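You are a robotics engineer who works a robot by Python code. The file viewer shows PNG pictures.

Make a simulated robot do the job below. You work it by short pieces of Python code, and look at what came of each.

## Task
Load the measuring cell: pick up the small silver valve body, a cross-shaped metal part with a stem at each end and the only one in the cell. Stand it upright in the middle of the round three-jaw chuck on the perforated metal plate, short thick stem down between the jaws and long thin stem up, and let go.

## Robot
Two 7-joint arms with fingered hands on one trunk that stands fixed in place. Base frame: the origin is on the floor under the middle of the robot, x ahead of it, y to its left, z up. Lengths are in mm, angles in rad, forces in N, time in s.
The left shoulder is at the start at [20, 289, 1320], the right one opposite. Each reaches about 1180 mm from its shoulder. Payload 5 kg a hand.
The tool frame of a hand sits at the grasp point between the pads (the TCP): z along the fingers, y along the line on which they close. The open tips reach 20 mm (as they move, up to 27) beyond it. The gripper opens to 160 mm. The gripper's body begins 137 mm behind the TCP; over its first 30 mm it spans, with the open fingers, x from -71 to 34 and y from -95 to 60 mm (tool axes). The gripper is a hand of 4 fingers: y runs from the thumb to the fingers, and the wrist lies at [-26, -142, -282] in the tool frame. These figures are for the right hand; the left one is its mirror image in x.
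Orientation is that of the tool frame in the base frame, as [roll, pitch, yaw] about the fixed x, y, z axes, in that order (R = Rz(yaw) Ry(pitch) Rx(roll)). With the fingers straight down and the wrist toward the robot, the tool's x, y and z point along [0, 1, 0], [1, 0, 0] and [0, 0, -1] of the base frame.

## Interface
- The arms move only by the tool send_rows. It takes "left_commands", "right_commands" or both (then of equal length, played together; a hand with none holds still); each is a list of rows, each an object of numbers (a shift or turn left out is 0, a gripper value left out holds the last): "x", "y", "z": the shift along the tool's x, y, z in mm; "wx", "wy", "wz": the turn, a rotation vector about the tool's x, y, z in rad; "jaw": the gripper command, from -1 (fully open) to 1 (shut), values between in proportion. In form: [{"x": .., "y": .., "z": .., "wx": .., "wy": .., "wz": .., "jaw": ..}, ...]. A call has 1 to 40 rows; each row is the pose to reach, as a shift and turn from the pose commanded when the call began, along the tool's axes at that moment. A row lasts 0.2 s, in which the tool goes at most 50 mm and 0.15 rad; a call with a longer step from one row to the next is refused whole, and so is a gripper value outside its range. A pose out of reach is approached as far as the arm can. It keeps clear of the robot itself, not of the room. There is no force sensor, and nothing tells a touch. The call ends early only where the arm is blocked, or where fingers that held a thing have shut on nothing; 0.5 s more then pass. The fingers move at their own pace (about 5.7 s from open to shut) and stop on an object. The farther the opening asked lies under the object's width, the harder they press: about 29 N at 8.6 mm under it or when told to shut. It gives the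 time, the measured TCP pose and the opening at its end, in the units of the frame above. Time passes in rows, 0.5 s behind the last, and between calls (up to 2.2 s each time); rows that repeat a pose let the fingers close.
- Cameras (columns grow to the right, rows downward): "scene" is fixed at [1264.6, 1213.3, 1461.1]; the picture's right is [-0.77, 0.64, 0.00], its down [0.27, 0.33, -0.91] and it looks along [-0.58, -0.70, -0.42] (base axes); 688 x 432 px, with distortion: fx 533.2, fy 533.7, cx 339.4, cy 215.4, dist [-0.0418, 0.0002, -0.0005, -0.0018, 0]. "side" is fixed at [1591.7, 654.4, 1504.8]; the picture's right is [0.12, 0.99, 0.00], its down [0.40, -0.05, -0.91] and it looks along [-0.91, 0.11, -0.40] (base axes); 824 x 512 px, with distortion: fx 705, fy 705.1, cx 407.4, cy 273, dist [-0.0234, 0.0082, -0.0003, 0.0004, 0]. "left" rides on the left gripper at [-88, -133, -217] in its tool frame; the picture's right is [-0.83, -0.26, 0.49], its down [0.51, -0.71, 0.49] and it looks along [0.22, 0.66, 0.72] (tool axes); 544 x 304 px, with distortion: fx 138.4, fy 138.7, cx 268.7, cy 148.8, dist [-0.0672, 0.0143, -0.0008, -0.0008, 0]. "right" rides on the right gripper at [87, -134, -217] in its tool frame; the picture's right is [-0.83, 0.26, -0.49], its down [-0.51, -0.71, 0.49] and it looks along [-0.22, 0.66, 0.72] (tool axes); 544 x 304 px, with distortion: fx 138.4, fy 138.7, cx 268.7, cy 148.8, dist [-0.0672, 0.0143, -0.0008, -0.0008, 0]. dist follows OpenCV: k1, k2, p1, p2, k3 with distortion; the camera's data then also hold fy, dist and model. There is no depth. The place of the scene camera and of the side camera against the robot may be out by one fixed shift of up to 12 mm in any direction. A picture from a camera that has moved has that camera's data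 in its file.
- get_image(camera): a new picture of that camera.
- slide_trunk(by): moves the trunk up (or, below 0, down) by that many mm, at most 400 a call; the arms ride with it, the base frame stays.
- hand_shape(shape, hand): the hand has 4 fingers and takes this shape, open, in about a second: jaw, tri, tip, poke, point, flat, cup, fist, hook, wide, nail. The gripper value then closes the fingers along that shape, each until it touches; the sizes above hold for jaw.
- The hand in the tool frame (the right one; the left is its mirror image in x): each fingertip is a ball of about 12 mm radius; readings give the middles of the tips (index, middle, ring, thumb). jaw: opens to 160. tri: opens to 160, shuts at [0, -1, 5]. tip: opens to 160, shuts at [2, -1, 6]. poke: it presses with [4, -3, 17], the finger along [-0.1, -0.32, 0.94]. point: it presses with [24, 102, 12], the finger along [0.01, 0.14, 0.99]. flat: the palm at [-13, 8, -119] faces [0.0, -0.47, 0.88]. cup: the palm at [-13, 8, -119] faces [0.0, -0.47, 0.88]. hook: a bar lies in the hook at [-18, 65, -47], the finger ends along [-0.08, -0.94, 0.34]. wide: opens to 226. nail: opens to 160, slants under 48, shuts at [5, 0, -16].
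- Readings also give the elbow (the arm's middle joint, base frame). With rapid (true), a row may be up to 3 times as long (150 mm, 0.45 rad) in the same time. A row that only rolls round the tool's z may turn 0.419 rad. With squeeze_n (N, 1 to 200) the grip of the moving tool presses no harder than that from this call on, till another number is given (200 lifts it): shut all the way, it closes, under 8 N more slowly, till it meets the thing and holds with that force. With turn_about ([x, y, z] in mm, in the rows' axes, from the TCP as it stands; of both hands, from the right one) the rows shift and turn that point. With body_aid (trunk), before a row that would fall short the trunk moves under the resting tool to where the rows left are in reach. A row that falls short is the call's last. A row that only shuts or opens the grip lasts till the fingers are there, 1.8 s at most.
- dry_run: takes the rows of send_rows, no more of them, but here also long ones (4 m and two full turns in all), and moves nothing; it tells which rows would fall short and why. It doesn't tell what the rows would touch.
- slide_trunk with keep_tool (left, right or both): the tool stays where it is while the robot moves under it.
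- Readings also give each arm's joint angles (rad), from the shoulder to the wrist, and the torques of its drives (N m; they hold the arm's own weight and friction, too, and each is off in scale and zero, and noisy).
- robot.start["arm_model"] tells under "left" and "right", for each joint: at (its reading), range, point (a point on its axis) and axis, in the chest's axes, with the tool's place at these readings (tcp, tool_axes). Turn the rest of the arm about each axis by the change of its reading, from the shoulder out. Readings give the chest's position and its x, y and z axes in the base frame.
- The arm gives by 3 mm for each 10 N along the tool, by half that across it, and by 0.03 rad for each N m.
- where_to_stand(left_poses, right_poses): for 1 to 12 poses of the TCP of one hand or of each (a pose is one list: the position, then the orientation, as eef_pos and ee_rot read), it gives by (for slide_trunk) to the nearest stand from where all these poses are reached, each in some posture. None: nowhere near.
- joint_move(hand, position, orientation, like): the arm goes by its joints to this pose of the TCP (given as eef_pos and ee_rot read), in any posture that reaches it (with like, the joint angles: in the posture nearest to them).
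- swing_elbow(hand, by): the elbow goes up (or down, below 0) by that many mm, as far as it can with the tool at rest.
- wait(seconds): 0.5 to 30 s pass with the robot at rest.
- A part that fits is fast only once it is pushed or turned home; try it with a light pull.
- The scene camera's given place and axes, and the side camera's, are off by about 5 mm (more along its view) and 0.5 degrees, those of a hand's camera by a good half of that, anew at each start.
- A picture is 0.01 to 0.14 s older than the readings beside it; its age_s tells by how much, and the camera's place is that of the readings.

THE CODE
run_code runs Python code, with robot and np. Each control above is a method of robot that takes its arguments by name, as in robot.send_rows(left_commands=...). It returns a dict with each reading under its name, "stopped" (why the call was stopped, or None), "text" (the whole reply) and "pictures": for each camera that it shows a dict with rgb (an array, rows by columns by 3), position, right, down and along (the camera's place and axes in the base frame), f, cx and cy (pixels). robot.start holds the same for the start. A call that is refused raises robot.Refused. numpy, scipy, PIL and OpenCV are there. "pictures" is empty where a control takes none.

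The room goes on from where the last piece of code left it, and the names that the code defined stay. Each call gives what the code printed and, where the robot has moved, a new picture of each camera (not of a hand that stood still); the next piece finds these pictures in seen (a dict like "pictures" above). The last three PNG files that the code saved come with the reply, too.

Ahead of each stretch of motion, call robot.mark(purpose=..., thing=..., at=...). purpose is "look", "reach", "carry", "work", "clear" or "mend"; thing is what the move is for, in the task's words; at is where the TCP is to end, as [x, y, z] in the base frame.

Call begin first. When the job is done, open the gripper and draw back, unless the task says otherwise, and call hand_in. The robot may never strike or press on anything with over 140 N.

Request:
begin()

```text
The code runs in /workdir/runs/start0.
time_s: 0.0
left_eef_pos: [499.1, 609.2, 1283.4]
left_ee_rot: [-3.141, 0.001, 1.571]
left_opening: 159.4
left_shape: jaw
left_fingertips: [[-11.5, 90.9, 4.1], [18.8, 91.3, 5.6], [47.5, 91.9, 0.5], [0.8, -93.1, 3.3]]
left_joint angles: [2.492, -0.199, -1.316, 1.965, -1.745, 1.29, 1.435]
left_joint torques: [32.63, -10.09, -13.89, -14.99, 3.48, 0.83, 0.02]
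left_elbow: [294.1, 234.8, 1669.3]
right_eef_pos: [668.8, 75.0, 1263.1]
right_ee_rot: [-3.14, 0.002, 1.571]
right_opening: 159.7
right_shape: jaw
right_fingertips: [[11.4, 91.0, 5.0], [-19.1, 91.6, 6.7], [-48.7, 93.7, -0.6], [0.2, -93.3, 1.8]]
right_joint angles: [2.419, 0.12, 1.056, 1.634, 1.759, 1.077, -1.728]
right_joint torques: [43.5, 7.7, 8.62, -18.34, -2.55, -1.36, -0.23]
right_elbow: [329.6, -313.3, 1643.3]
trunk travel left (down, up): [-322.0, 368.0]
chest position: [8.4, 2.9, 1320.0]
chest axes: [[1.0, 0.0004, -0.0068], [-0.0004, 1.0, -0.0025], [0.0068, 0.0025, 1.0]]
at 0 s; pictures: scene, right, left, side
```

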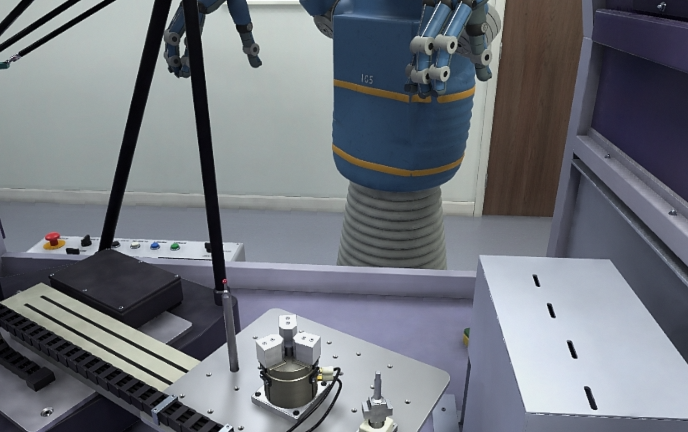

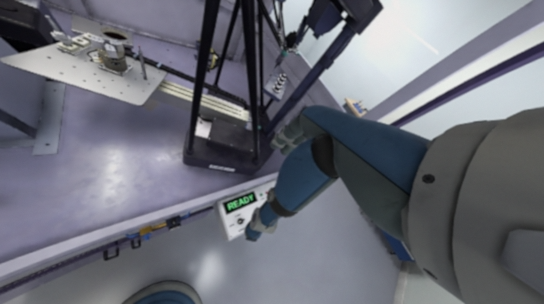

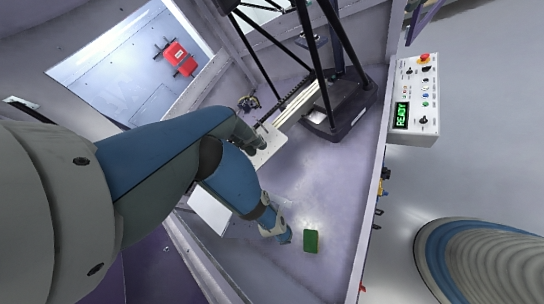

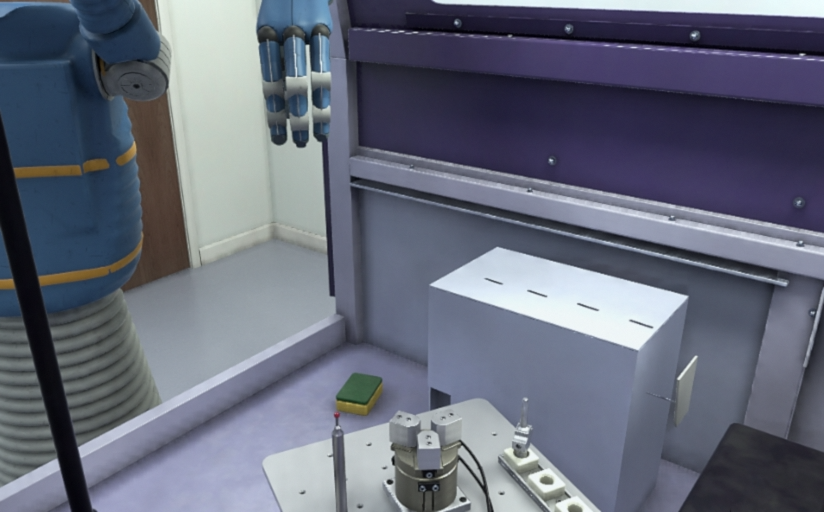

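```python
from PIL import Image
import cv2
S=robot.start
print(S.keys())
for k,p in S['pictures'].items():
    print(k,{a:(b if a!='rgb' else b.shape) for a,b in p.items()})
def crop(p,box,sc,name):
    im=Image.fromarray(p['rgb']).crop(box); im=im.resize((im.width*sc,im.height*sc),Image.BICUBIC); im.save(name)
P=S['pictures']
crop(P['scene'],(210,270,450,432),5,'a.png')
crop(P['side'],(370,380,610,512),5,'b.png')
crop(P['right'],(0,0,200,130),6,'c.png')
print(S['arm_model'])
```

```text
dict_keys(['stopped', 'text', 'time_s', 'left_eef_pos', 'left_ee_rot', 'left_opening', 'left_shape', 'left_fingertips', 'left_joint angles', 'left_joint torques', 'left_elbow', 'right_eef_pos', 'right_ee_rot', 'right_opening', 'right_shape', 'right_fingertips', 'right_joint angles', 'right_joint torques', 'right_elbow', 'trunk travel left (down, up)', 'chest position', 'chest axes', 'pictures', 'arm_model'])
scene {'position': array([1264.6, 1213.3, 1461.1]), 'right': array([-0.77  ,  0.6381,  0.    ]), 'down': array([ 0.2695,  0.3251, -0.9065]), 'along': array([-0.5784, -0.6979, -0.4223]), 'f': 533.2, 'cx': 339.4, 'cy': 215.4, 'fy': 533.7, 'dist': array([-0.0418,  0.0002, -0.0005, -0.0018,  0.    ]), 'model': 'radial', 'age_s': 0.092, 'rgb': (432, 688, 3)}
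right {'position': array([ 535.9,  159.9, 1480.8]), 'right': array([ 0.2596, -0.8344,  0.4862]), 'down': array([-0.7103, -0.5061, -0.4892]), 'along': array([ 0.6543, -0.2183, -0.7241]), 'f': 138.4, 'cx': 268.7, 'cy': 148.8, 'fy': 138.7, 'dist': array([-0.0672,  0.0143, -0.0008, -0.0008,  0.    ]), 'model': 'radial', 'age_s': 0.064, 'rgb': (304, 544, 3)}
left {'position': array([ 365.3,  521.9, 1502. ]), 'right': array([-0.2596, -0.8345, -0.486 ]), 'down': array([-0.7092,  0.5063, -0.4906]), 'along': array([ 0.6555,  0.2173, -0.7233]), 'f': 138.4, 'cx': 268.7, 'cy': 148.8, 'fy': 138.7, 'dist': array([-0.0672,  0.0143, -0.0008, -0.0008,  0.    ]), 'model': 'radial', 'age_s': 0.077, 'rgb': (304, 544, 3)}
side {'position': array([1591.7,  654.4, 1504.8]), 'right': array([0.1207, 0.9927, 0.    ]), 'down': array([ 0.4018, -0.0488, -0.9144]), 'along': array([-0.9077,  0.1103, -0.4048]), 'f': 705.0, 'cx': 407.4, 'cy': 273.0, 'fy': 705.1, 'dist': array([-0.0234,  0.0082, -0.0003,  0.0004,  0.    ]), 'model': 'radial', 'age_s': 0.081, 'rgb': (512, 824, 3)}
{'left': {'at': [2.49163, -0.19984, -1.31615, 1.96489, -1.74446, 1.28893, 1.43396], 'range': [[-1.15192, 2.96706], [-0.40143, 2.56563], [-2.56563, 2.56563], [0.03491, 2.51327], [-2.86234, 2.86234], [-2.00713, 2.00713], [-3.00197, 3.00197]], 'point': [[11.0, 204.9, 1.5], [11.0, 285.7, 1.7], [89.9, 258.8, 106.9], [284.9, 228.9, 352.4], [316.7, 361.0, 338.4], [335.4, 628.4, 255.2], [369.1, 628.6, 211.7]], 'axis': [[0.0, -1.0, -0.0025], [-0.8002, -0.0015, 0.5998], [-0.5878, 0.2005, -0.7838], [-0.7444, 0.2453, 0.6211], [-0.0667, -0.9528, 0.2963], [-0.783, -0.1341, -0.6073], [-0.6125, -0.0032, 0.7904]], 'slides': [False, False, False, False, False, False, False], 'tcp': [481.7, 603.1, -24.9], 'tool_axes': [[0.0, 1.0, 0.004], [0.9999,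 0.0, 0.0135], [0.0135, 0.004, -0.9999]]}, 'right': {'at': [2.41955, 0.12025, 1.0568, 1.63293, 1.75982, 1.07687, -1.72718], 'range': [[-1.15192, 2.96706], [-0.40143, 2.56563], [-2.56563, 2.56563], [0.03491, 2.51327], [-2.86234, 2.86234], [-2.00713, 2.00713], [-3.00197, 3.00197]], 'point': [[11.0, -211.6, 0.5], [11.0, -292.4, 0.3], [98.4, -308.8, 100.8], [317.4, -316.9, 326.9], [393.5, -204.2, 314.3], [505.3, 40.3, 233.6], [539.0, 40.5, 190.1]], 'axis': [[0.0, -1.0, -0.0025], [0.7549, 0.0017, -0.6558], [0.6511, -0.1218, 0.7492], [-0.6187, 0.4866, 0.6168], [0.3984, 0.871, -0.2876], [-0.7813, 0.158, -0.6038], [0.6119, 0.0034, -0.7909]], 'slides': [False, False, False, False, False, False, False], 'tcp': [651.3, 67.8, -46.4], 'tool_axes': [[-0.0003, 1.0, 0.004], [0.9999, 0.0003, 0.0127], [0.0127, 0.004, -0.9999]]}}
at 0 s; pictures: a.png, b.png, c.png
```

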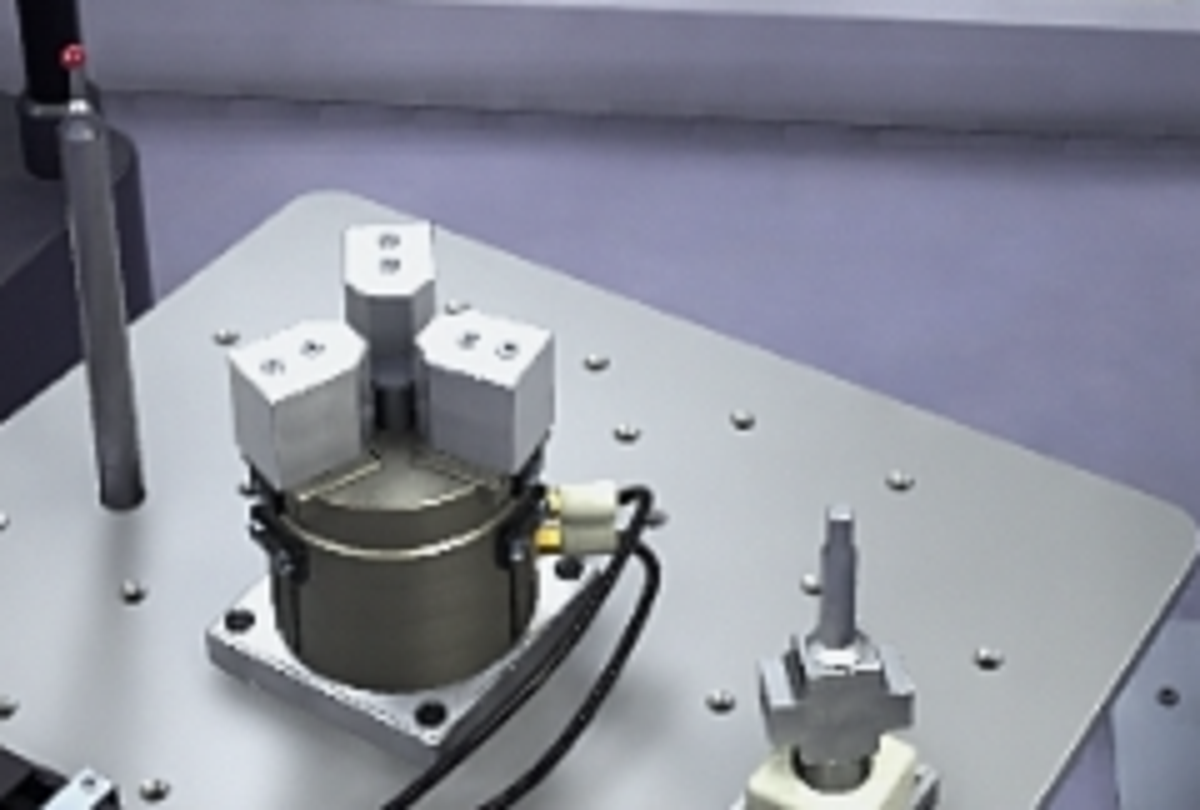

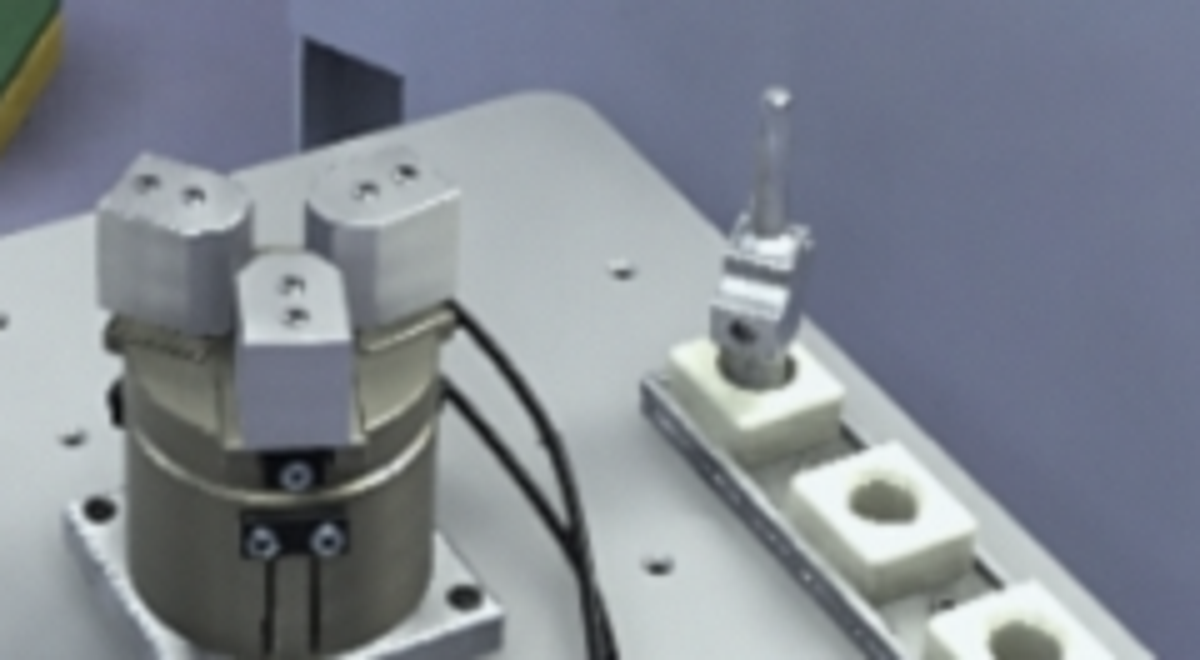

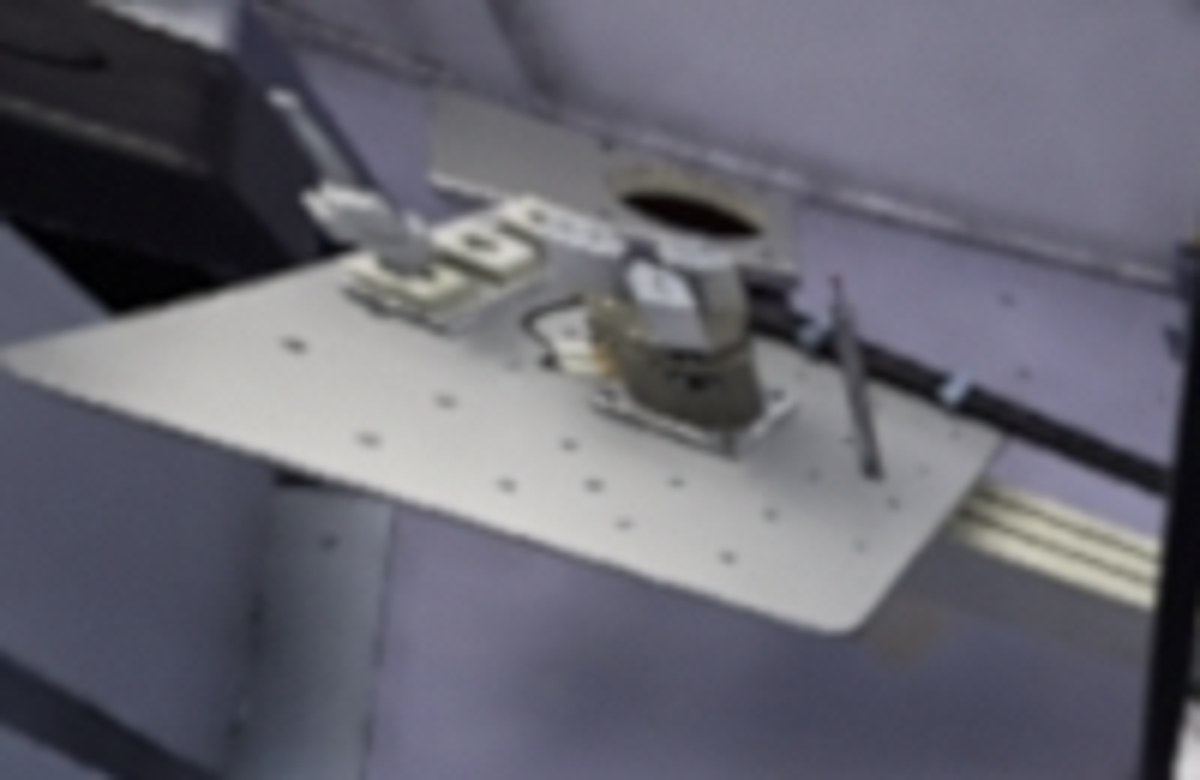

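```python
from scipy.spatial.transform import Rotation as Ro
from scipy.optimize import least_squares
def K(p): return np.array([[p['f'],0,p['cx']],[0,p.get('fy',p['f']),p['cy']],[0,0,1.]])
def Rc(p):
    R=np.array([p['right'],p['down'],p['along']]).T
    u,s,vt=np.linalg.svd(R); return u@vt
def ray(p,uv):
    n=cv2.undistortPointsIter(np.array([[uv]],float),K(p),np.array(p['dist'],float),None,None,(3,100,1e-9))[0,0]
    d=Rc(p)@np.array([n[0],n[1],1.]); return np.array(p['position'],float),d/np.linalg.norm(d)
def proj(p,X):
    X=np.atleast_2d(np.array(X,float)); c=(X-p['position'])@Rc(p)
    return cv2.projectPoints(c,np.zeros(3),np.zeros(3),K(p),np.array(p['dist'],float))[0][:,0,:]
def tri(obs):
    A=np.zeros((3,3));b=np.zeros(3);rs=[ray(p,uv) for p,uv in obs]
    for o,d in rs:
        M=np.eye(3)-np.outer(d,d);A+=M;b+=M@o
    X=np.linalg.solve(A,b)
    return X,[float(np.linalg.norm(np.cross(X-o,d))) for o,d in rs]
def onz(p,uv,z):
    o,d=ray(p,uv); return o+d*(z-o[2])/d[2]
def avg(cam,n=8):
    ps=[robot.get_image(camera=cam) for i in range(n)]
    ps=[q['pictures'][cam] for q in ps]
    p=dict(ps[-1]); p['rgbf']=np.mean([q['rgb'].astype(float) for q in ps],0); p['rgb']=np.clip(p['rgbf']+.5,0,255).astype(np.uint8); return p
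r=robot.get_image(camera='scene'); print(r['text'])
A={c:avg(c) for c in ['scene','side','left','right']}
def crop(p,box,sc,name,pts=None,grid=True):
    from PIL import ImageDraw
    im=Image.fromarray(p['rgb']).crop(box); im=im.resize((im.width*sc,im.height*sc),Image.LANCZOS)
    d=ImageDraw.Draw(im)
    if grid:
        for u in range((box[0]//10+1)*10,box[2],10):
            x=(u-box[0]+.5)*sc; d.line([x,0,x,6],fill='yellow'); d.text((x-8,7),str(u),fill='yellow')
        for v in range((box[1]//10+1)*10,box[3],10):
            y=(v-box[1]+.5)*sc; d.line([0,y,6,y],fill='yellow'); d.text((8,y-5),str(v),fill='yellow')
    if pts is not None:
        for u,v in pts:
            x=(u-box[0]+.5)*sc;y=(v-box[1]+.5)*sc; d.ellipse([x-1.5,y-1.5,x+1.5,y+1.5],fill='red')
    im.save(name)
crop(A['scene'],(245,305,335,385),12,'a.png')
crop(A['side'],(382,400,472,480),12,'b.png')
crop(A['left'],(150,40,390,280),4,'c.png')
print(robot.get_image(camera='scene')['text'])
```

```text
taken
taken
at 0 s; pictures: a.png, b.png, c.png
```

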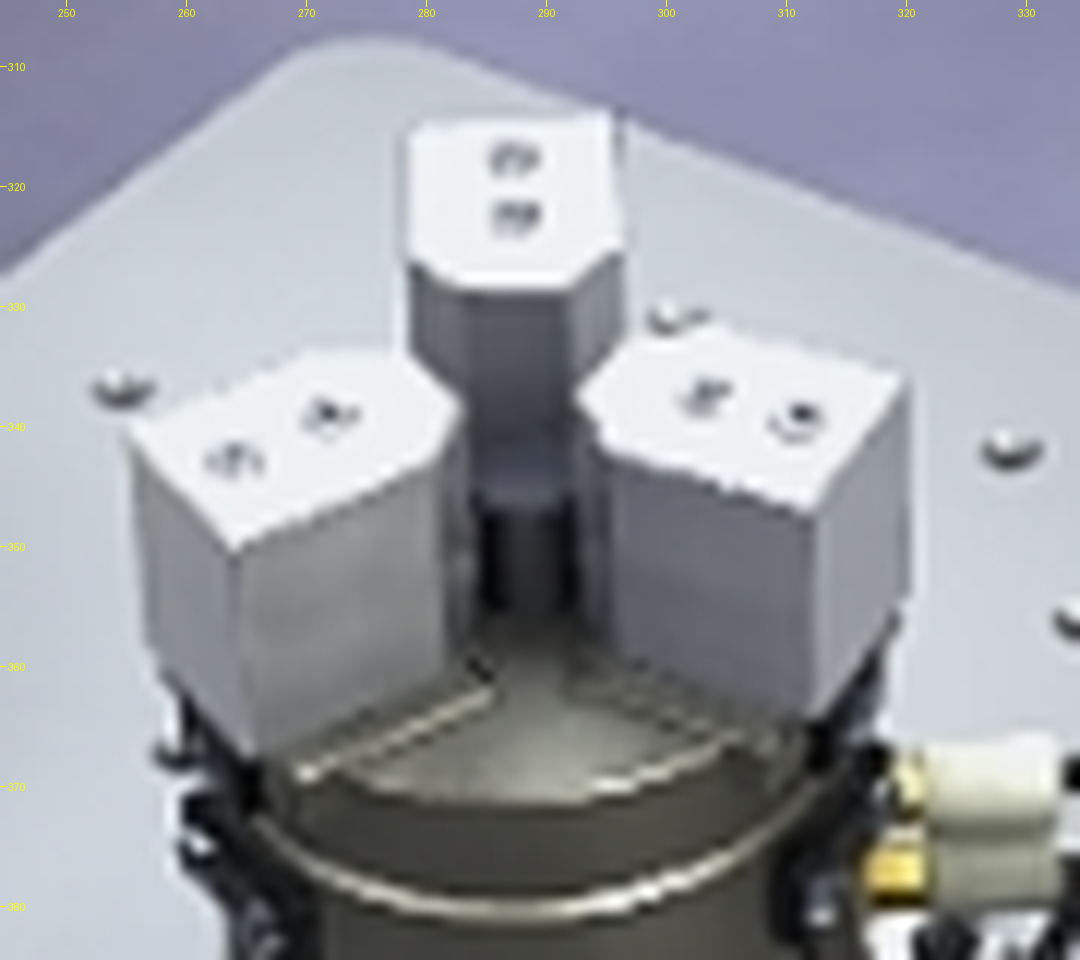

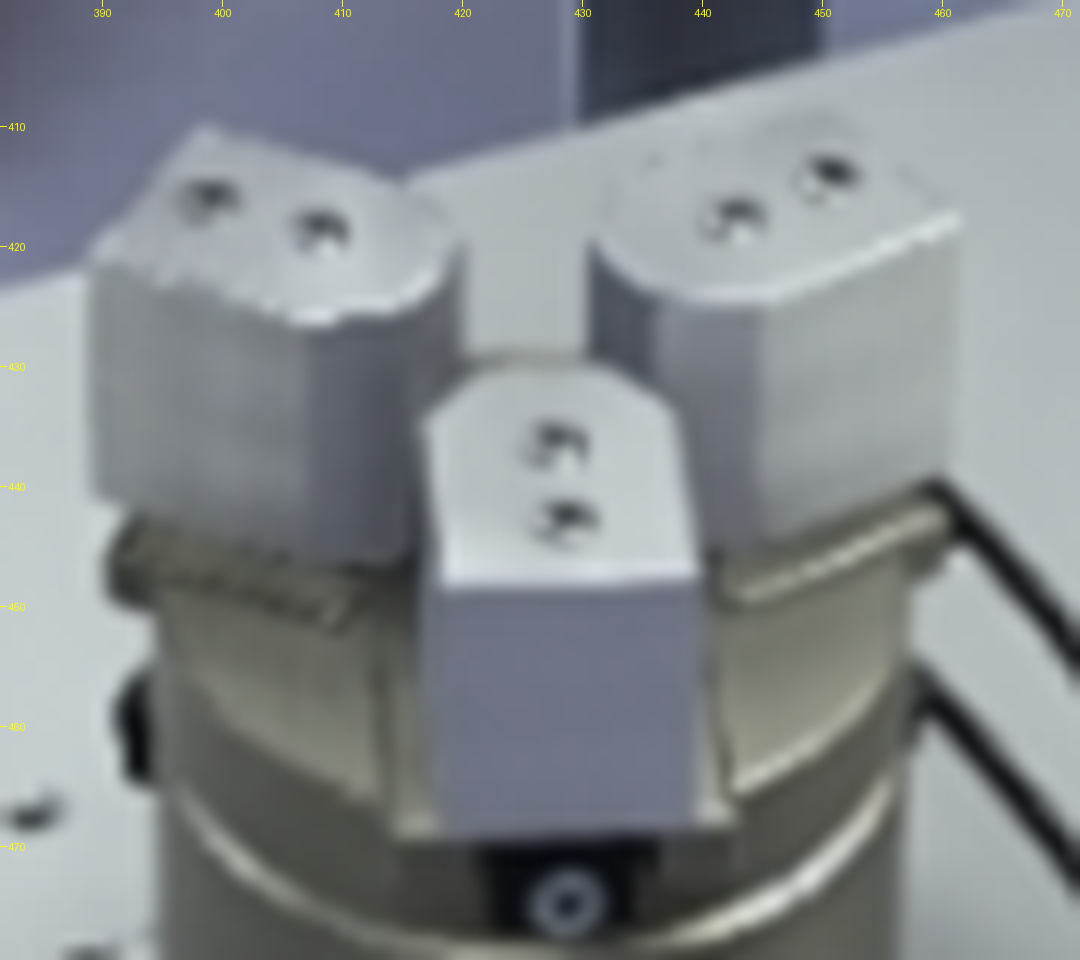

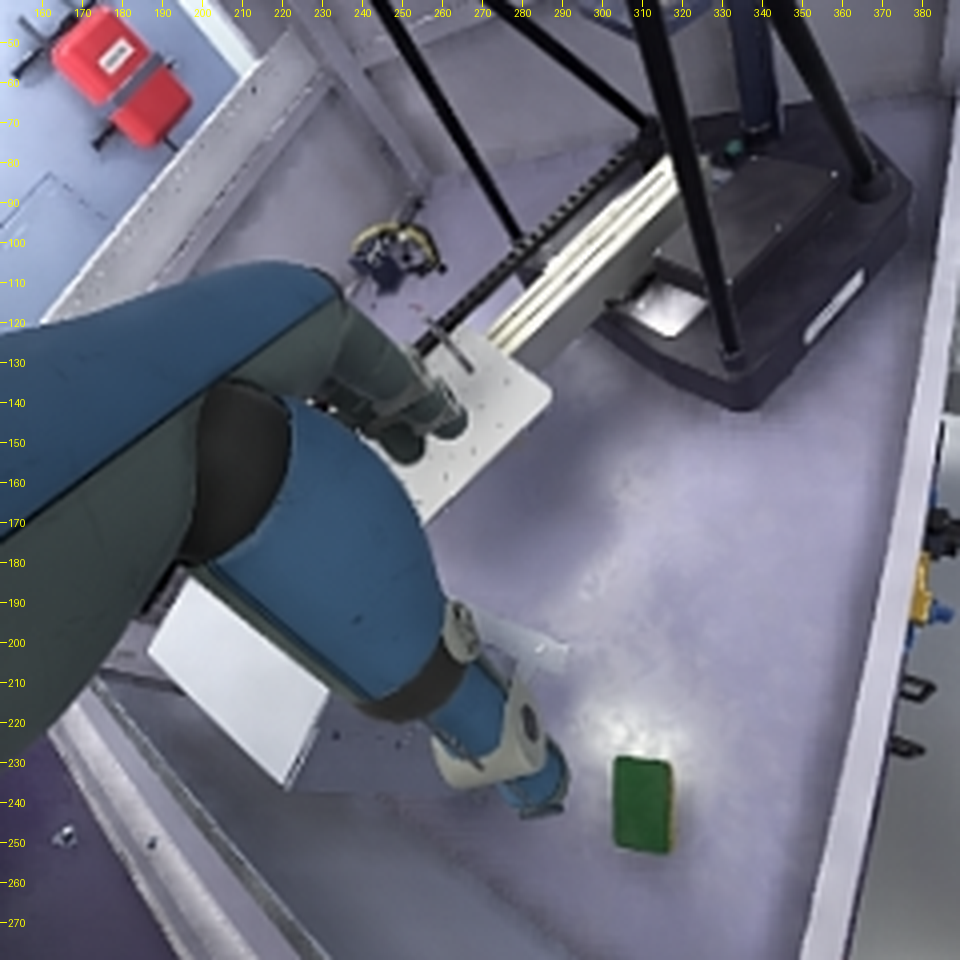

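```python
def uv(box,sc,x,y): return (box[0]+x/sc-.5,box[1]+y/sc-.5)
bs=(245,305);bd=(382,400)
sc_h={'Ao':(514,158),'Ai':(517,217),'Bo':(234,461),'Bi':(331,415),'Co':(797,420),'Ci':(705,396)}
sd_h={'Ao':(210,200),'Ai':(321,235),'Bo':(565,522),'Bi':(557,445),'Co':(827,177),'Ci':(733,221)}
H={}
for k in sc_h:
    X,e=tri([(A['scene'],uv(bs,12,*sc_h[k])),(A['side'],uv(bd,12,*sd_h[k]))]);H[k]=X;print(k,X.round(1),np.round(e,1))
print(np.mean(list(H.values()),0))
def T2(a,b,n=''):
    X,e=tri([(A['scene'],a),(A['side'],b)]);print(n,X.round(1),np.round(e,1));return X
T2(uv((210,270),5,840,512),uv((370,380),5,777,97),'tip')
T2(uv((210,270),5,73,56),(337,415),'ruby')
T2((480,256),(430,285),'box1');T2((611,260),(498,247),'box2');T2((526,412),(638,350),'box3')
crop(A['scene'],(345,362,415,432),14,'a.png')
crop(A['side'],(490,390,580,490),10,'b.png')
crop(A['side'],(230,10,370,160),7,'c.png')
```

```text
Ao [ 947.5  723.7 1043.8] [1. 1.]
Ai [ 953.7  733.1 1043.8] [0.7 0.7]
Bo [ 999.6  749.1 1044.4] [1.2 1.2]
Bi [ 988.5  749.9 1044.7] [0.8 0.8]
Co [ 951.5  780.6 1044.3] [0.9 0.9]
Ci [ 956.2  771.  1043.8] [0.8 0.8]
[ 966.16276292  751.2352467  1044.13199993]
tip [ 925.3  873.  1039.9] [0.5 0.5]
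ruby [ 999.1  655.4 1087.9] [0.5 0.5]
box1 [ 645.2  803.5 1061.4] [0.1 0.1]
box2 [ 503.8  941.6 1061.2] [1.4 1.4]
box3 [ 872.1 1030.3 1063.8] [0.1 0.1]
at 0 s; pictures: a.png, b.png, c.png
```

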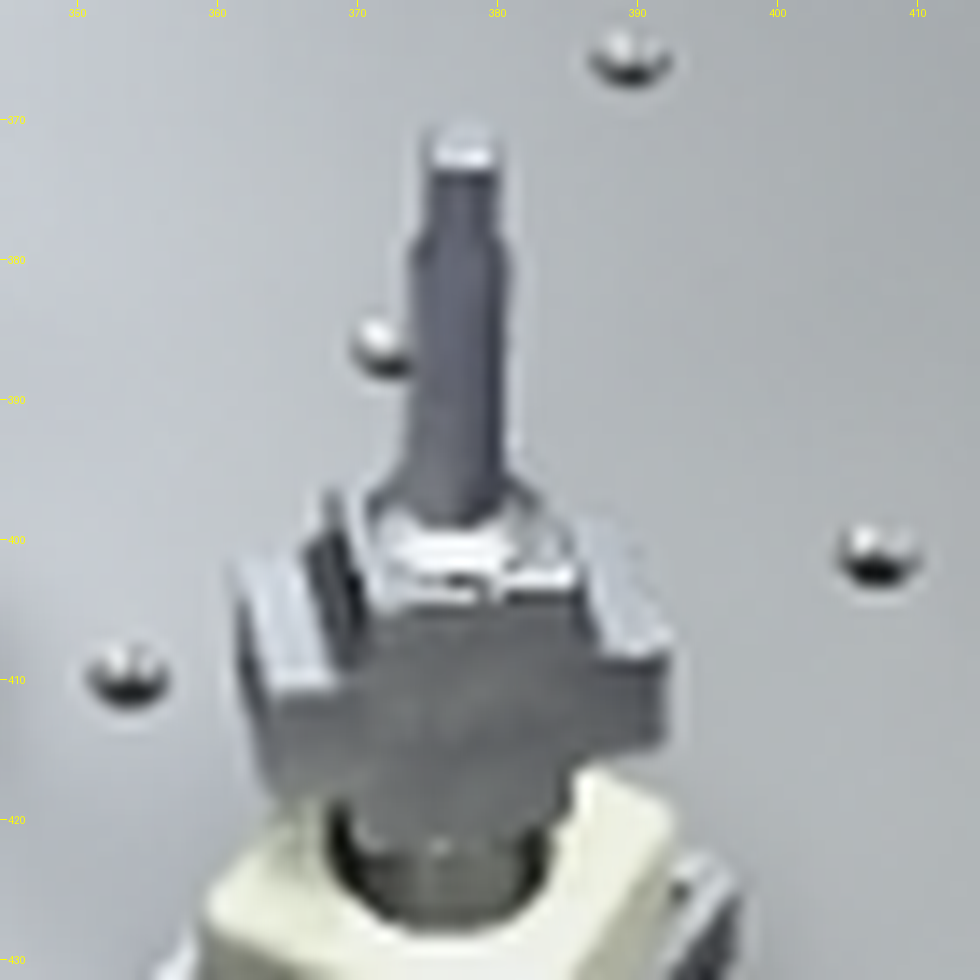

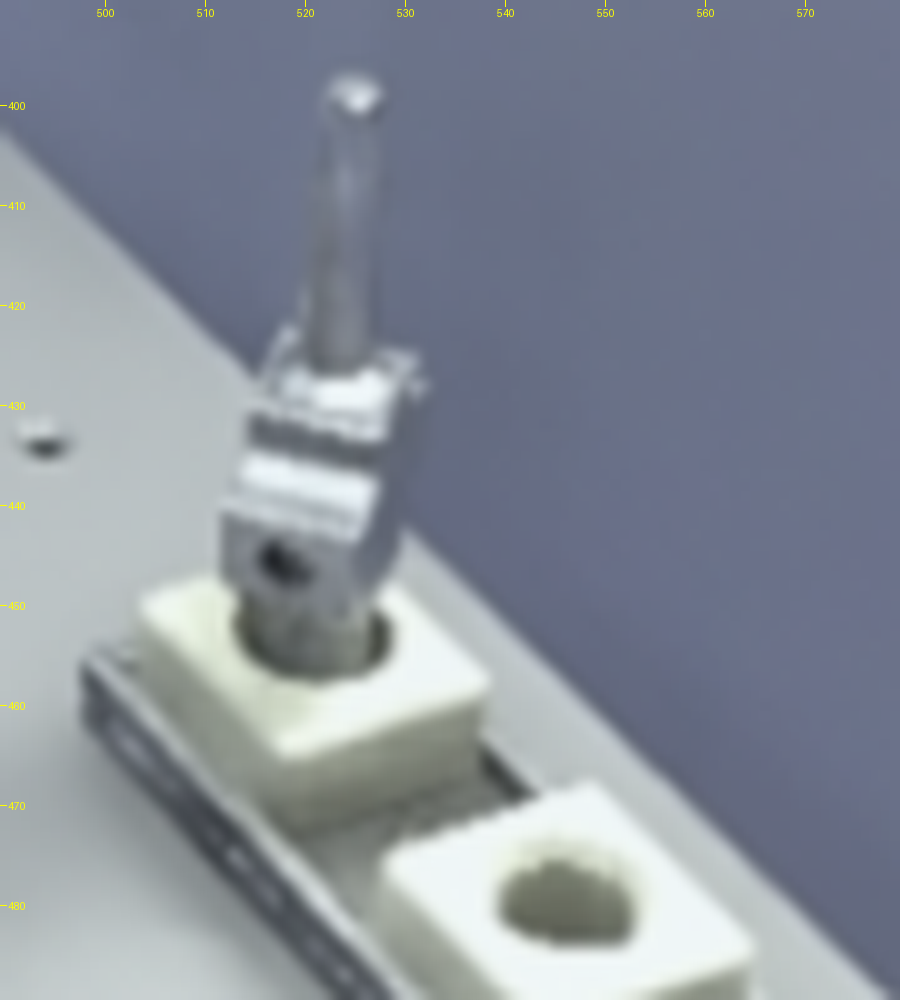

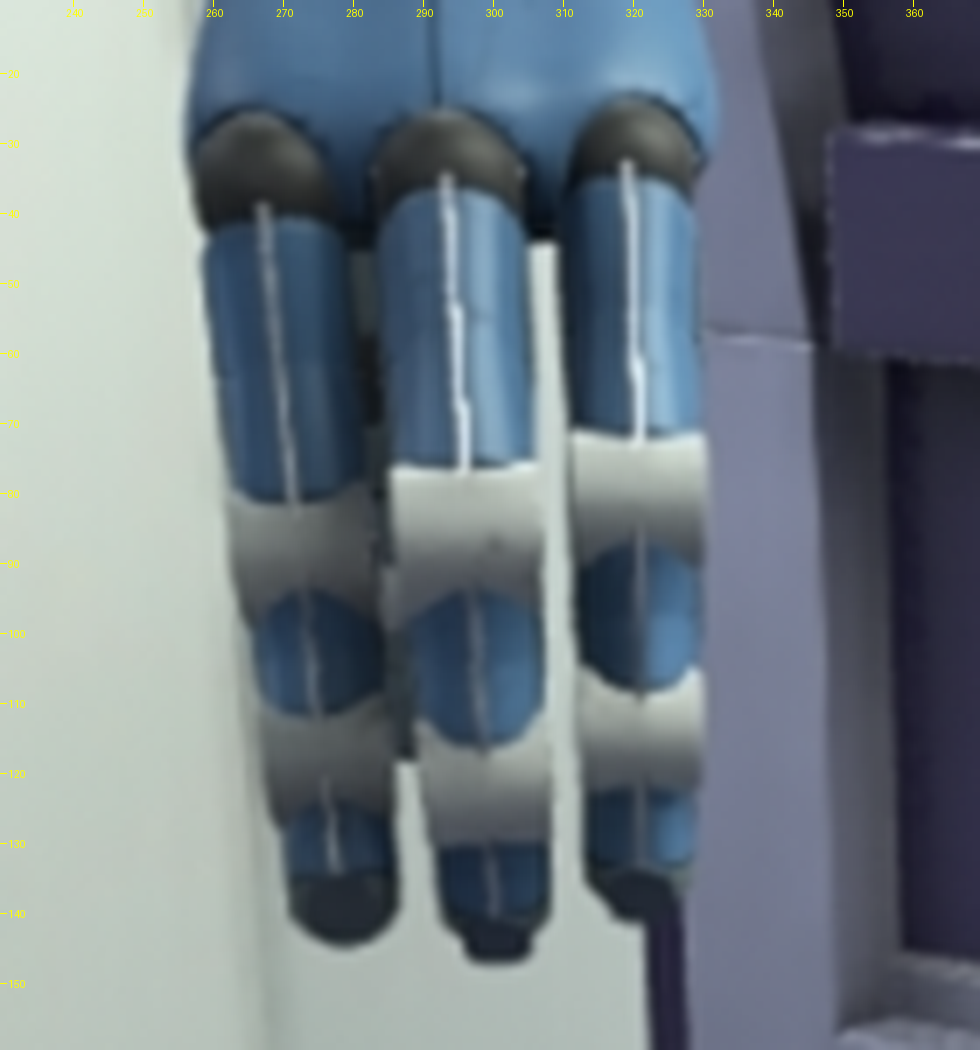

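```python
C=np.mean(list(H.values()),0)
sc,sd=A['scene'],A['side']
for n,xy in {'A1':(465,288),'A2':(567,288),'A3':(408,257),'A4':(622,252),'B1':(465,408),'B2':(412,358),'B3':(440,452),'C1':(573,398),'C2':(608,448),'C3':(625,345),'Bo1':(125,425),'Bo2':(235,549),'Co1':(908,375),'Co2':(812,510)}.items():
    X=onz(sc,uv(bs,12,*xy),C[2]);print(n,(X-C).round(1),np.linalg.norm(X-C).round(1))
# axis in picture
for z in range(1044,990,-4): print(z,((proj(sc,[C[0],C[1],z])[0]-bs+.5)*12).round())
b1=(345,362);b2=(490,390)
tip=T2(uv(b1,14,463,145),uv(b2,10,355,93),'tip')
T2(uv(b1,14,455,510),uv(b2,10,337,360),'stem base')
T2(uv(b1,14,275,692),uv(b2,10,360,540),'arm top near corner')
T2(uv(b1,14,232,562),uv(b2,10,222,510),'arm top far corner')
T2(uv(b1,14,668,650),uv(b2,10,428,383),'other arm top near corner')
T2(uv(b1,14,437,845),uv(b2,10,313,630),'nest hole')
T2(uv(b1,14,205,905),uv(b2,10,285,757),'nest corner')
T2(uv(b1,14,680,815),uv(b2,10,345,540),'nest corner?')
T2(uv(b1,14,878,555),uv(b2,10,45,437),'plate hole')
for z in range(1040,940,-5): print(z,((proj(sc,[tip[0],tip[1],z])[0]-b1+.5)*14).round(),((proj(sd,[tip[0],tip[1],z])[0]-b2+.5)*10).round())
```

```text
A1 [  0.  -10.1   0. ] 10.1
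A2 [-8.3 -3.2  0. ] 8.9
A3 [  1.7 -18.4   0. ] 18.5
A4 [-16.5  -4.6   0. ] 17.1
B1 [11.5  6.8  0. ] 13.3
B2 [11.1 -3.7  0. ] 11.7
B3 [17.5 11.1  0. ] 20.7
C1 [ 1.9 12.5  0. ] 12.7
C2 [ 3.9 21.5  0. ] 21.8
C3 [-7.4  8.7  0. ] 11.4
Bo1 [ 40.1 -13.2   0. ] 42.2
Bo2 [42.  10.7  0. ] 43.3
Co1 [-27.1  31.6   0. ] 41.7
Co2 [-6.3 42.7  0. ] 43.2
1044 [519. 334.]
1040 [521. 365.]
1036 [523. 395.]
1032 [524. 426.]
1028 [526. 456.]
1024 [527. 486.]
1020 [529. 516.]
1016 [530. 546.]
1012 [532. 576.]
1008 [533. 605.]
1004 [535. 635.]
1000 [537. 664.]
996 [538. 693.]
992 [540. 722.]
tip [ 925.3  873.1 1040.1] [0.5 0.5]
stem base [ 925.   874.  1001.6] [1.1 1.1]
arm top near corner [943.7 872.1 990.6] [0.4 0.4]
arm top far corner [935.7 857.8 989.8] [0.7 0.7]
other arm top near corner [914.  888.9 989.4] [0.6 0.6]
nest hole [925.2 873.6 962.5] [0.9 0.9]
nest corner [944.5 864.8 960.5] [0.3 0.3]
nest corner? [905.  883.2 959.9] [0.6 0.6]
plate hole [852.9 858.7 939.2] [0.5 0.5]
1040 [465. 140.] [357.  98.]
1035 [463. 187.] [354. 134.]
1030 [461. 233.] [351. 170.]
1025 [459. 280.] [348. 205.]
1020 [457. 326.] [345. 241.]
1015 [455. 371.] [342. 276.]
1010 [453. 417.] [339. 312.]
1005 [451. 462.] [336. 347.]
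1000 [449. 507.] [333. 381.]
995 [447. 551.] [331. 416.]
990 [445. 595.] [328. 451.]
985 [443. 639.] [325. 485.]
980 [441. 682.] [322. 519.]
975 [440. 725.] [319. 553.]
970 [438. 768.] [317. 587.]
965 [436. 811.] [314. 621.]
960 [434. 853.] [311. 654.]
955 [432. 895.] [308. 688.]
950 [431. 936.] [306. 721.]
945 [429. 977.] [303. 754.]
at 0 s; pictures: none, as the robot has not moved
```

```python
AM=S['arm_model']['left']
def fk(q,st=S,dz=0):
    P_=np.array(AM['point'],float);ax=np.array(AM['axis'],float)
    R=np.eye(3);t=np.zeros(3);pts=[]
    for i in range(7):
        pts.append(R@P_[i]+t)
        Ri=Ro.from_rotvec(ax[i]/np.linalg.norm(ax[i])*(q[i]-AM['at'][i])).as_matrix()
        t=t+R@(P_[i]-Ri@P_[i]);R=R@Ri
    Cx=np.array(st['chest axes']).T;cp=np.array(st['chest position'])+[0,0,dz]
    return Cx@(R@np.array(AM['tcp'])+t)+cp,Cx@R@np.array(AM['tool_axes']).T,np.array(pts)@Cx.T+cp
q0=np.array(S['left_joint angles'])
print(fk(q0))
rng_=np.array(AM['range'])
def ik(p,R,q,dz=0,w=2):
    def f(x):
        a,b,_=fk(x,dz=dz);return np.r_[a-p,300*Ro.from_matrix(b@R.T).as_rotvec(),w*(x-q)]
    s=least_squares(f,np.clip(q,rng_[:,0]+.021,rng_[:,1]-.021),bounds=(rng_[:,0]+.02,rng_[:,1]-.02));return s.x,np.linalg.norm(s.fun[:6])
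def Rg(yaz,tilt,pitch=0):
    # y horizontal at azimuth yaz; tilt about y; pitch about x
    y=np.array([np.cos(np.radians(yaz)),np.sin(np.radians(yaz)),0]);z=np.array([0,0,-1.]);x=np.cross(y,z)
    return np.array([x,y,z]).T@Ro.from_euler('YX',[tilt,pitch],degrees=True).as_matrix()
for yaz,tl in [(60.7,0),(60.7,-30),(60.7,-45),(60.7,-60),(60.7,-75),(90,-30),(90,-45),(90,-60),(120,-45),(120,-60),(150.7,-60),(150.7,-75),(-29.3,30),(-29.3,45),(-29.3,60),(0,30),(0,45)]:
    for dz in (0,-130):
        R=Rg(yaz,tl);q,e=ik(np.array([925,873,995]),R,q0,dz)
        print(yaz,tl,dz,R[:,2].round(2),q.round(2),round(e,1),fk(q,dz=dz)[2][[3,5]].round().tolist())
T2((476,270),(338,315),'rail/post?')
for z in (1005,1009,1013):
    X=onz(sc,uv(bs,12,535,802),z);Y=onz(sd,uv(bd,12,525,355),z);print(z,np.linalg.norm((X-C)[:2]),np.linalg.norm((Y-C)[:2]))
crop(A['scene'],(390,0,510,110),8,'a.png')
crop(A['scene'],(150,0,280,90),8,'b.png')
crop(A['right'],(0,0,544,304),2,'c.png',grid=False)
```

```text
(array([ 489.43704521,  605.87226119, 1290.18545052]), array([[-8.53790249e-04,  9.99991841e-01,  6.64485074e-03],
       [ 1.00001053e+00,  9.29890528e-04, -7.69169631e-04],
       [-7.78118064e-04,  6.64511221e-03, -1.00000299e+00]]), array([[  19.32824   ,  207.80815   , 1320.91295   ],
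       [  19.29728074,  288.60865   , 1320.91095   ],
       [  98.89810982,  262.11371448, 1425.6889114 ],
       [ 295.50764645,  233.16746131, 1670.02666535],
       [ 327.10342913,  365.24747881, 1655.37926384],
       [ 345.03415788,  632.38466482, 1571.16507508],
       [ 378.43590388,  632.40584931, 1527.43348275]]))
60.7 0 0 [ 0.  0. -1.] [ 1.58  0.53  0.02  0.16 -0.46 -0.76  0.75] 58.7 [[405.0, 515.0, 1290.0], [761.0, 725.0, 1261.0]]
60.7 0 -130 [ 0.  0. -1.] [ 1.7   0.23 -1.41  0.75 -1.57  0.73  2.98] 101.9 [[444.0, 424.0, 1242.0], [705.0, 745.0, 1237.0]]
60.7 -30 0 [ 0.44 -0.24 -0.87] [ 1.63  0.48 -0.83  0.55 -1.57  0.51  2.98] 33.7 [[405.0, 517.0, 1319.0], [677.0, 810.0, 1209.0]]
60.7 -30 -130 [ 0.44 -0.24 -0.87] [ 1.82  0.42 -0.97  0.68 -1.57  0.62  2.98] 40.9 [[409.0, 496.0, 1268.0], [670.0, 811.0, 1199.0]]
60.7 -45 0 [ 0.62 -0.35 -0.71] [ 1.53  0.62 -0.58  0.35 -1.55  0.52  2.98] 10.6 [[370.0, 564.0, 1277.0], [656.0, 846.0, 1172.0]]
60.7 -45 -130 [ 0.62 -0.35 -0.71] [ 1.8   0.55 -0.75  0.56 -1.57  0.61  2.98] 12.1 [[384.0, 544.0, 1249.0], [654.0, 847.0, 1168.0]]
60.7 -60 0 [ 0.76 -0.42 -0.5 ] [ 1.33  0.69 -0.6   0.17 -1.07  0.57  2.87] 7.6 [[336.0, 588.0, 1215.0], [626.0, 866.0, 1114.0]]
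60.7 -60 -130 [ 0.76 -0.42 -0.5 ] [ 1.7   0.62 -0.7   0.5  -1.2   0.68  2.83] 0.2 [[371.0, 566.0, 1210.0], [631.0, 874.0, 1113.0]]
60.7 -75 0 [ 0.84 -0.47 -0.26] [ 1.24  0.7  -0.37  0.17 -0.79  0.64  2.61] 18.3 [[323.0, 588.0, 1181.0], [602.0, 864.0, 1050.0]]
60.7 -75 -130 [ 0.84 -0.47 -0.26] [ 1.6   0.69 -0.49  0.45 -0.95  0.74  2.64] 0.2 [[355.0, 585.0, 1169.0], [612.0, 885.0, 1042.0]]
90 -30 0 [ 0.5  -0.   -0.87] [ 1.54  0.53 -0.05  0.18 -0.46 -0.67  1.5 ] 4.8 [[403.0, 517.0, 1275.0], [756.0, 728.0, 1224.0]]
90 -30 -130 [ 0.5  -0.   -0.87] [ 1.74  0.53 -0.08  0.23 -0.47 -0.79  1.42] 1.4 [[404.0, 518.0, 1223.0], [760.0, 730.0, 1225.0]]
90 -45 0 [ 0.71 -0.   -0.71] [ 1.75  0.48 -0.32  0.71 -0.77 -0.14  2.16] 0.1 [[410.0, 506.0, 1358.0], [707.0, 730.0, 1176.0]]
90 -45 -130 [ 0.71 -0.   -0.71] [ 2.    0.5  -0.29  0.81 -0.74 -0.24  1.95] 0.1 [[386.0, 513.0, 1321.0], [707.0, 730.0, 1176.0]]
90 -60 0 [ 0.87 -0.   -0.5 ] [ 1.59  0.29 -0.82  0.85 -0.17  0.27  2.29] 0.1 [[440.0, 442.0, 1305.0], [668.0, 730.0, 1113.0]]
90 -60 -130 [ 0.87 -0.   -0.5 ] [ 1.86  0.28 -0.78  1.   -0.49  0.23  2.4 ] 0.0 [[432.0, 437.0, 1286.0], [668.0, 730.0, 1113.0]]
120 -45 0 [ 0.61  0.35 -0.71] [ 1.47  0.39 -0.33  0.17 -0.61 -0.85  2.42] 10.1 [[423.0, 470.0, 1246.0], [794.0, 638.0, 1175.0]]
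120 -45 -130 [ 0.61  0.35 -0.71] [ 1.67  0.38 -0.36  0.25 -0.59 -0.93  2.29] 0.9 [[431.0, 466.0, 1200.0], [806.0, 640.0, 1175.0]]
120 -60 0 [ 0.75  0.43 -0.5 ] [ 1.52  0.55  0.59  0.51  1.09  0.89 -0.05] 0.3 [[409.0, 506.0, 1274.0], [773.0, 621.0, 1113.0]]
120 -60 -130 [ 0.75  0.43 -0.5 ] [ 1.74  0.18 -0.76  0.74 -0.61 -0.51  2.85] 0.1 [[453.0, 392.0, 1241.0], [773.0, 621.0, 1113.0]]
150.7 -60 0 [ 0.42  0.76 -0.5 ] [ 1.38  0.39  0.99  0.16  1.    1.23 -0.11] 79.5 [[432.0, 433.0, 1221.0], [813.0, 566.0, 1129.0]]
150.7 -60 -130 [ 0.42  0.76 -0.5 ] [ 1.52  0.39  1.01  0.16  0.96  1.32 -0.23] 64.4 [[442.0, 433.0, 1151.0], [833.0, 566.0, 1114.0]]
150.7 -75 0 [ 0.47  0.84 -0.26] [1.32 0.37 0.89 0.16 0.89 1.22 0.15] 81.0 [[427.0, 425.0, 1192.0], [803.0, 551.0, 1073.0]]
150.7 -75 -130 [ 0.47  0.84 -0.26] [1.45 0.37 0.91 0.16 0.86 1.3  0.02] 59.5 [[441.0, 426.0, 1120.0], [830.0, 552.0, 1054.0]]
-29.3 30 0 [ 0.24  0.44 -0.87] [ 1.51  0.58 -1.    0.16 -1.45  0.77  1.42] 38.0 [[376.0, 557.0, 1280.0], [706.0, 805.0, 1242.0]]
-29.3 30 -130 [ 0.24  0.44 -0.87] [ 1.68  0.58 -1.12  0.16 -1.51  0.89  1.53] 36.1 [[377.0, 558.0, 1215.0], [707.0, 808.0, 1237.0]]
-29.3 45 0 [ 0.35  0.62 -0.71] [ 1.53  0.48 -0.95  0.35 -1.31  0.61  1.07] 0.2 [[401.0, 521.0, 1287.0], [712.0, 785.0, 1213.0]]
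-29.3 45 -130 [ 0.35  0.62 -0.71] [ 1.74  0.43 -1.05  0.47 -1.42  0.72  1.15] 0.1 [[411.0, 502.0, 1240.0], [712.0, 785.0, 1213.0]]
-29.3 60 0 [ 0.42  0.76 -0.5 ] [ 1.49  0.24 -1.2   0.77 -0.49  0.62  0.39] 0.1 [[443.0, 427.0, 1274.0], [688.0, 741.0, 1159.0]]
-29.3 60 -130 [ 0.42  0.76 -0.5 ] [ 1.7   0.2  -1.21  0.88 -0.74  0.68  0.52] 0.1 [[449.0, 411.0, 1233.0], [688.0, 741.0, 1159.0]]
0 30 0 [ 0.    0.5  -0.87] [ 1.49  0.47 -1.29  0.16 -1.72  0.6   2.28] 26.8 [[401.0, 522.0, 1281.0], [752.0, 738.0, 1244.0]]
0 30 -130 [ 0.    0.5  -0.87] [ 1.66  0.47 -1.35  0.16 -1.78  0.75  2.3 ] 25.2 [[402.0, 522.0, 1217.0], [754.0, 739.0, 1241.0]]
0 45 0 [ 0.    0.71 -0.71] [ 1.43  0.4  -1.49  0.17 -1.87  0.49  2.48] 5.9 [[414.0, 495.0, 1264.0], [775.0, 690.0, 1212.0]]
0 45 -130 [ 0.    0.71 -0.71] [ 1.61  0.38 -1.49  0.23 -1.88  0.63  2.37] 1.0 [[422.0, 486.0, 1204.0], [781.0, 692.0, 1213.0]]
rail/post? [448.3 668.7 909.2] [8.5 8.5]
1005 27.671170992676288 45.86456443087138
1009 32.250381986194796 40.43386326810567
1013 36.83016458173889 35.00383106213787
at 0 s; pictures: a.png, b.png, c.png
```

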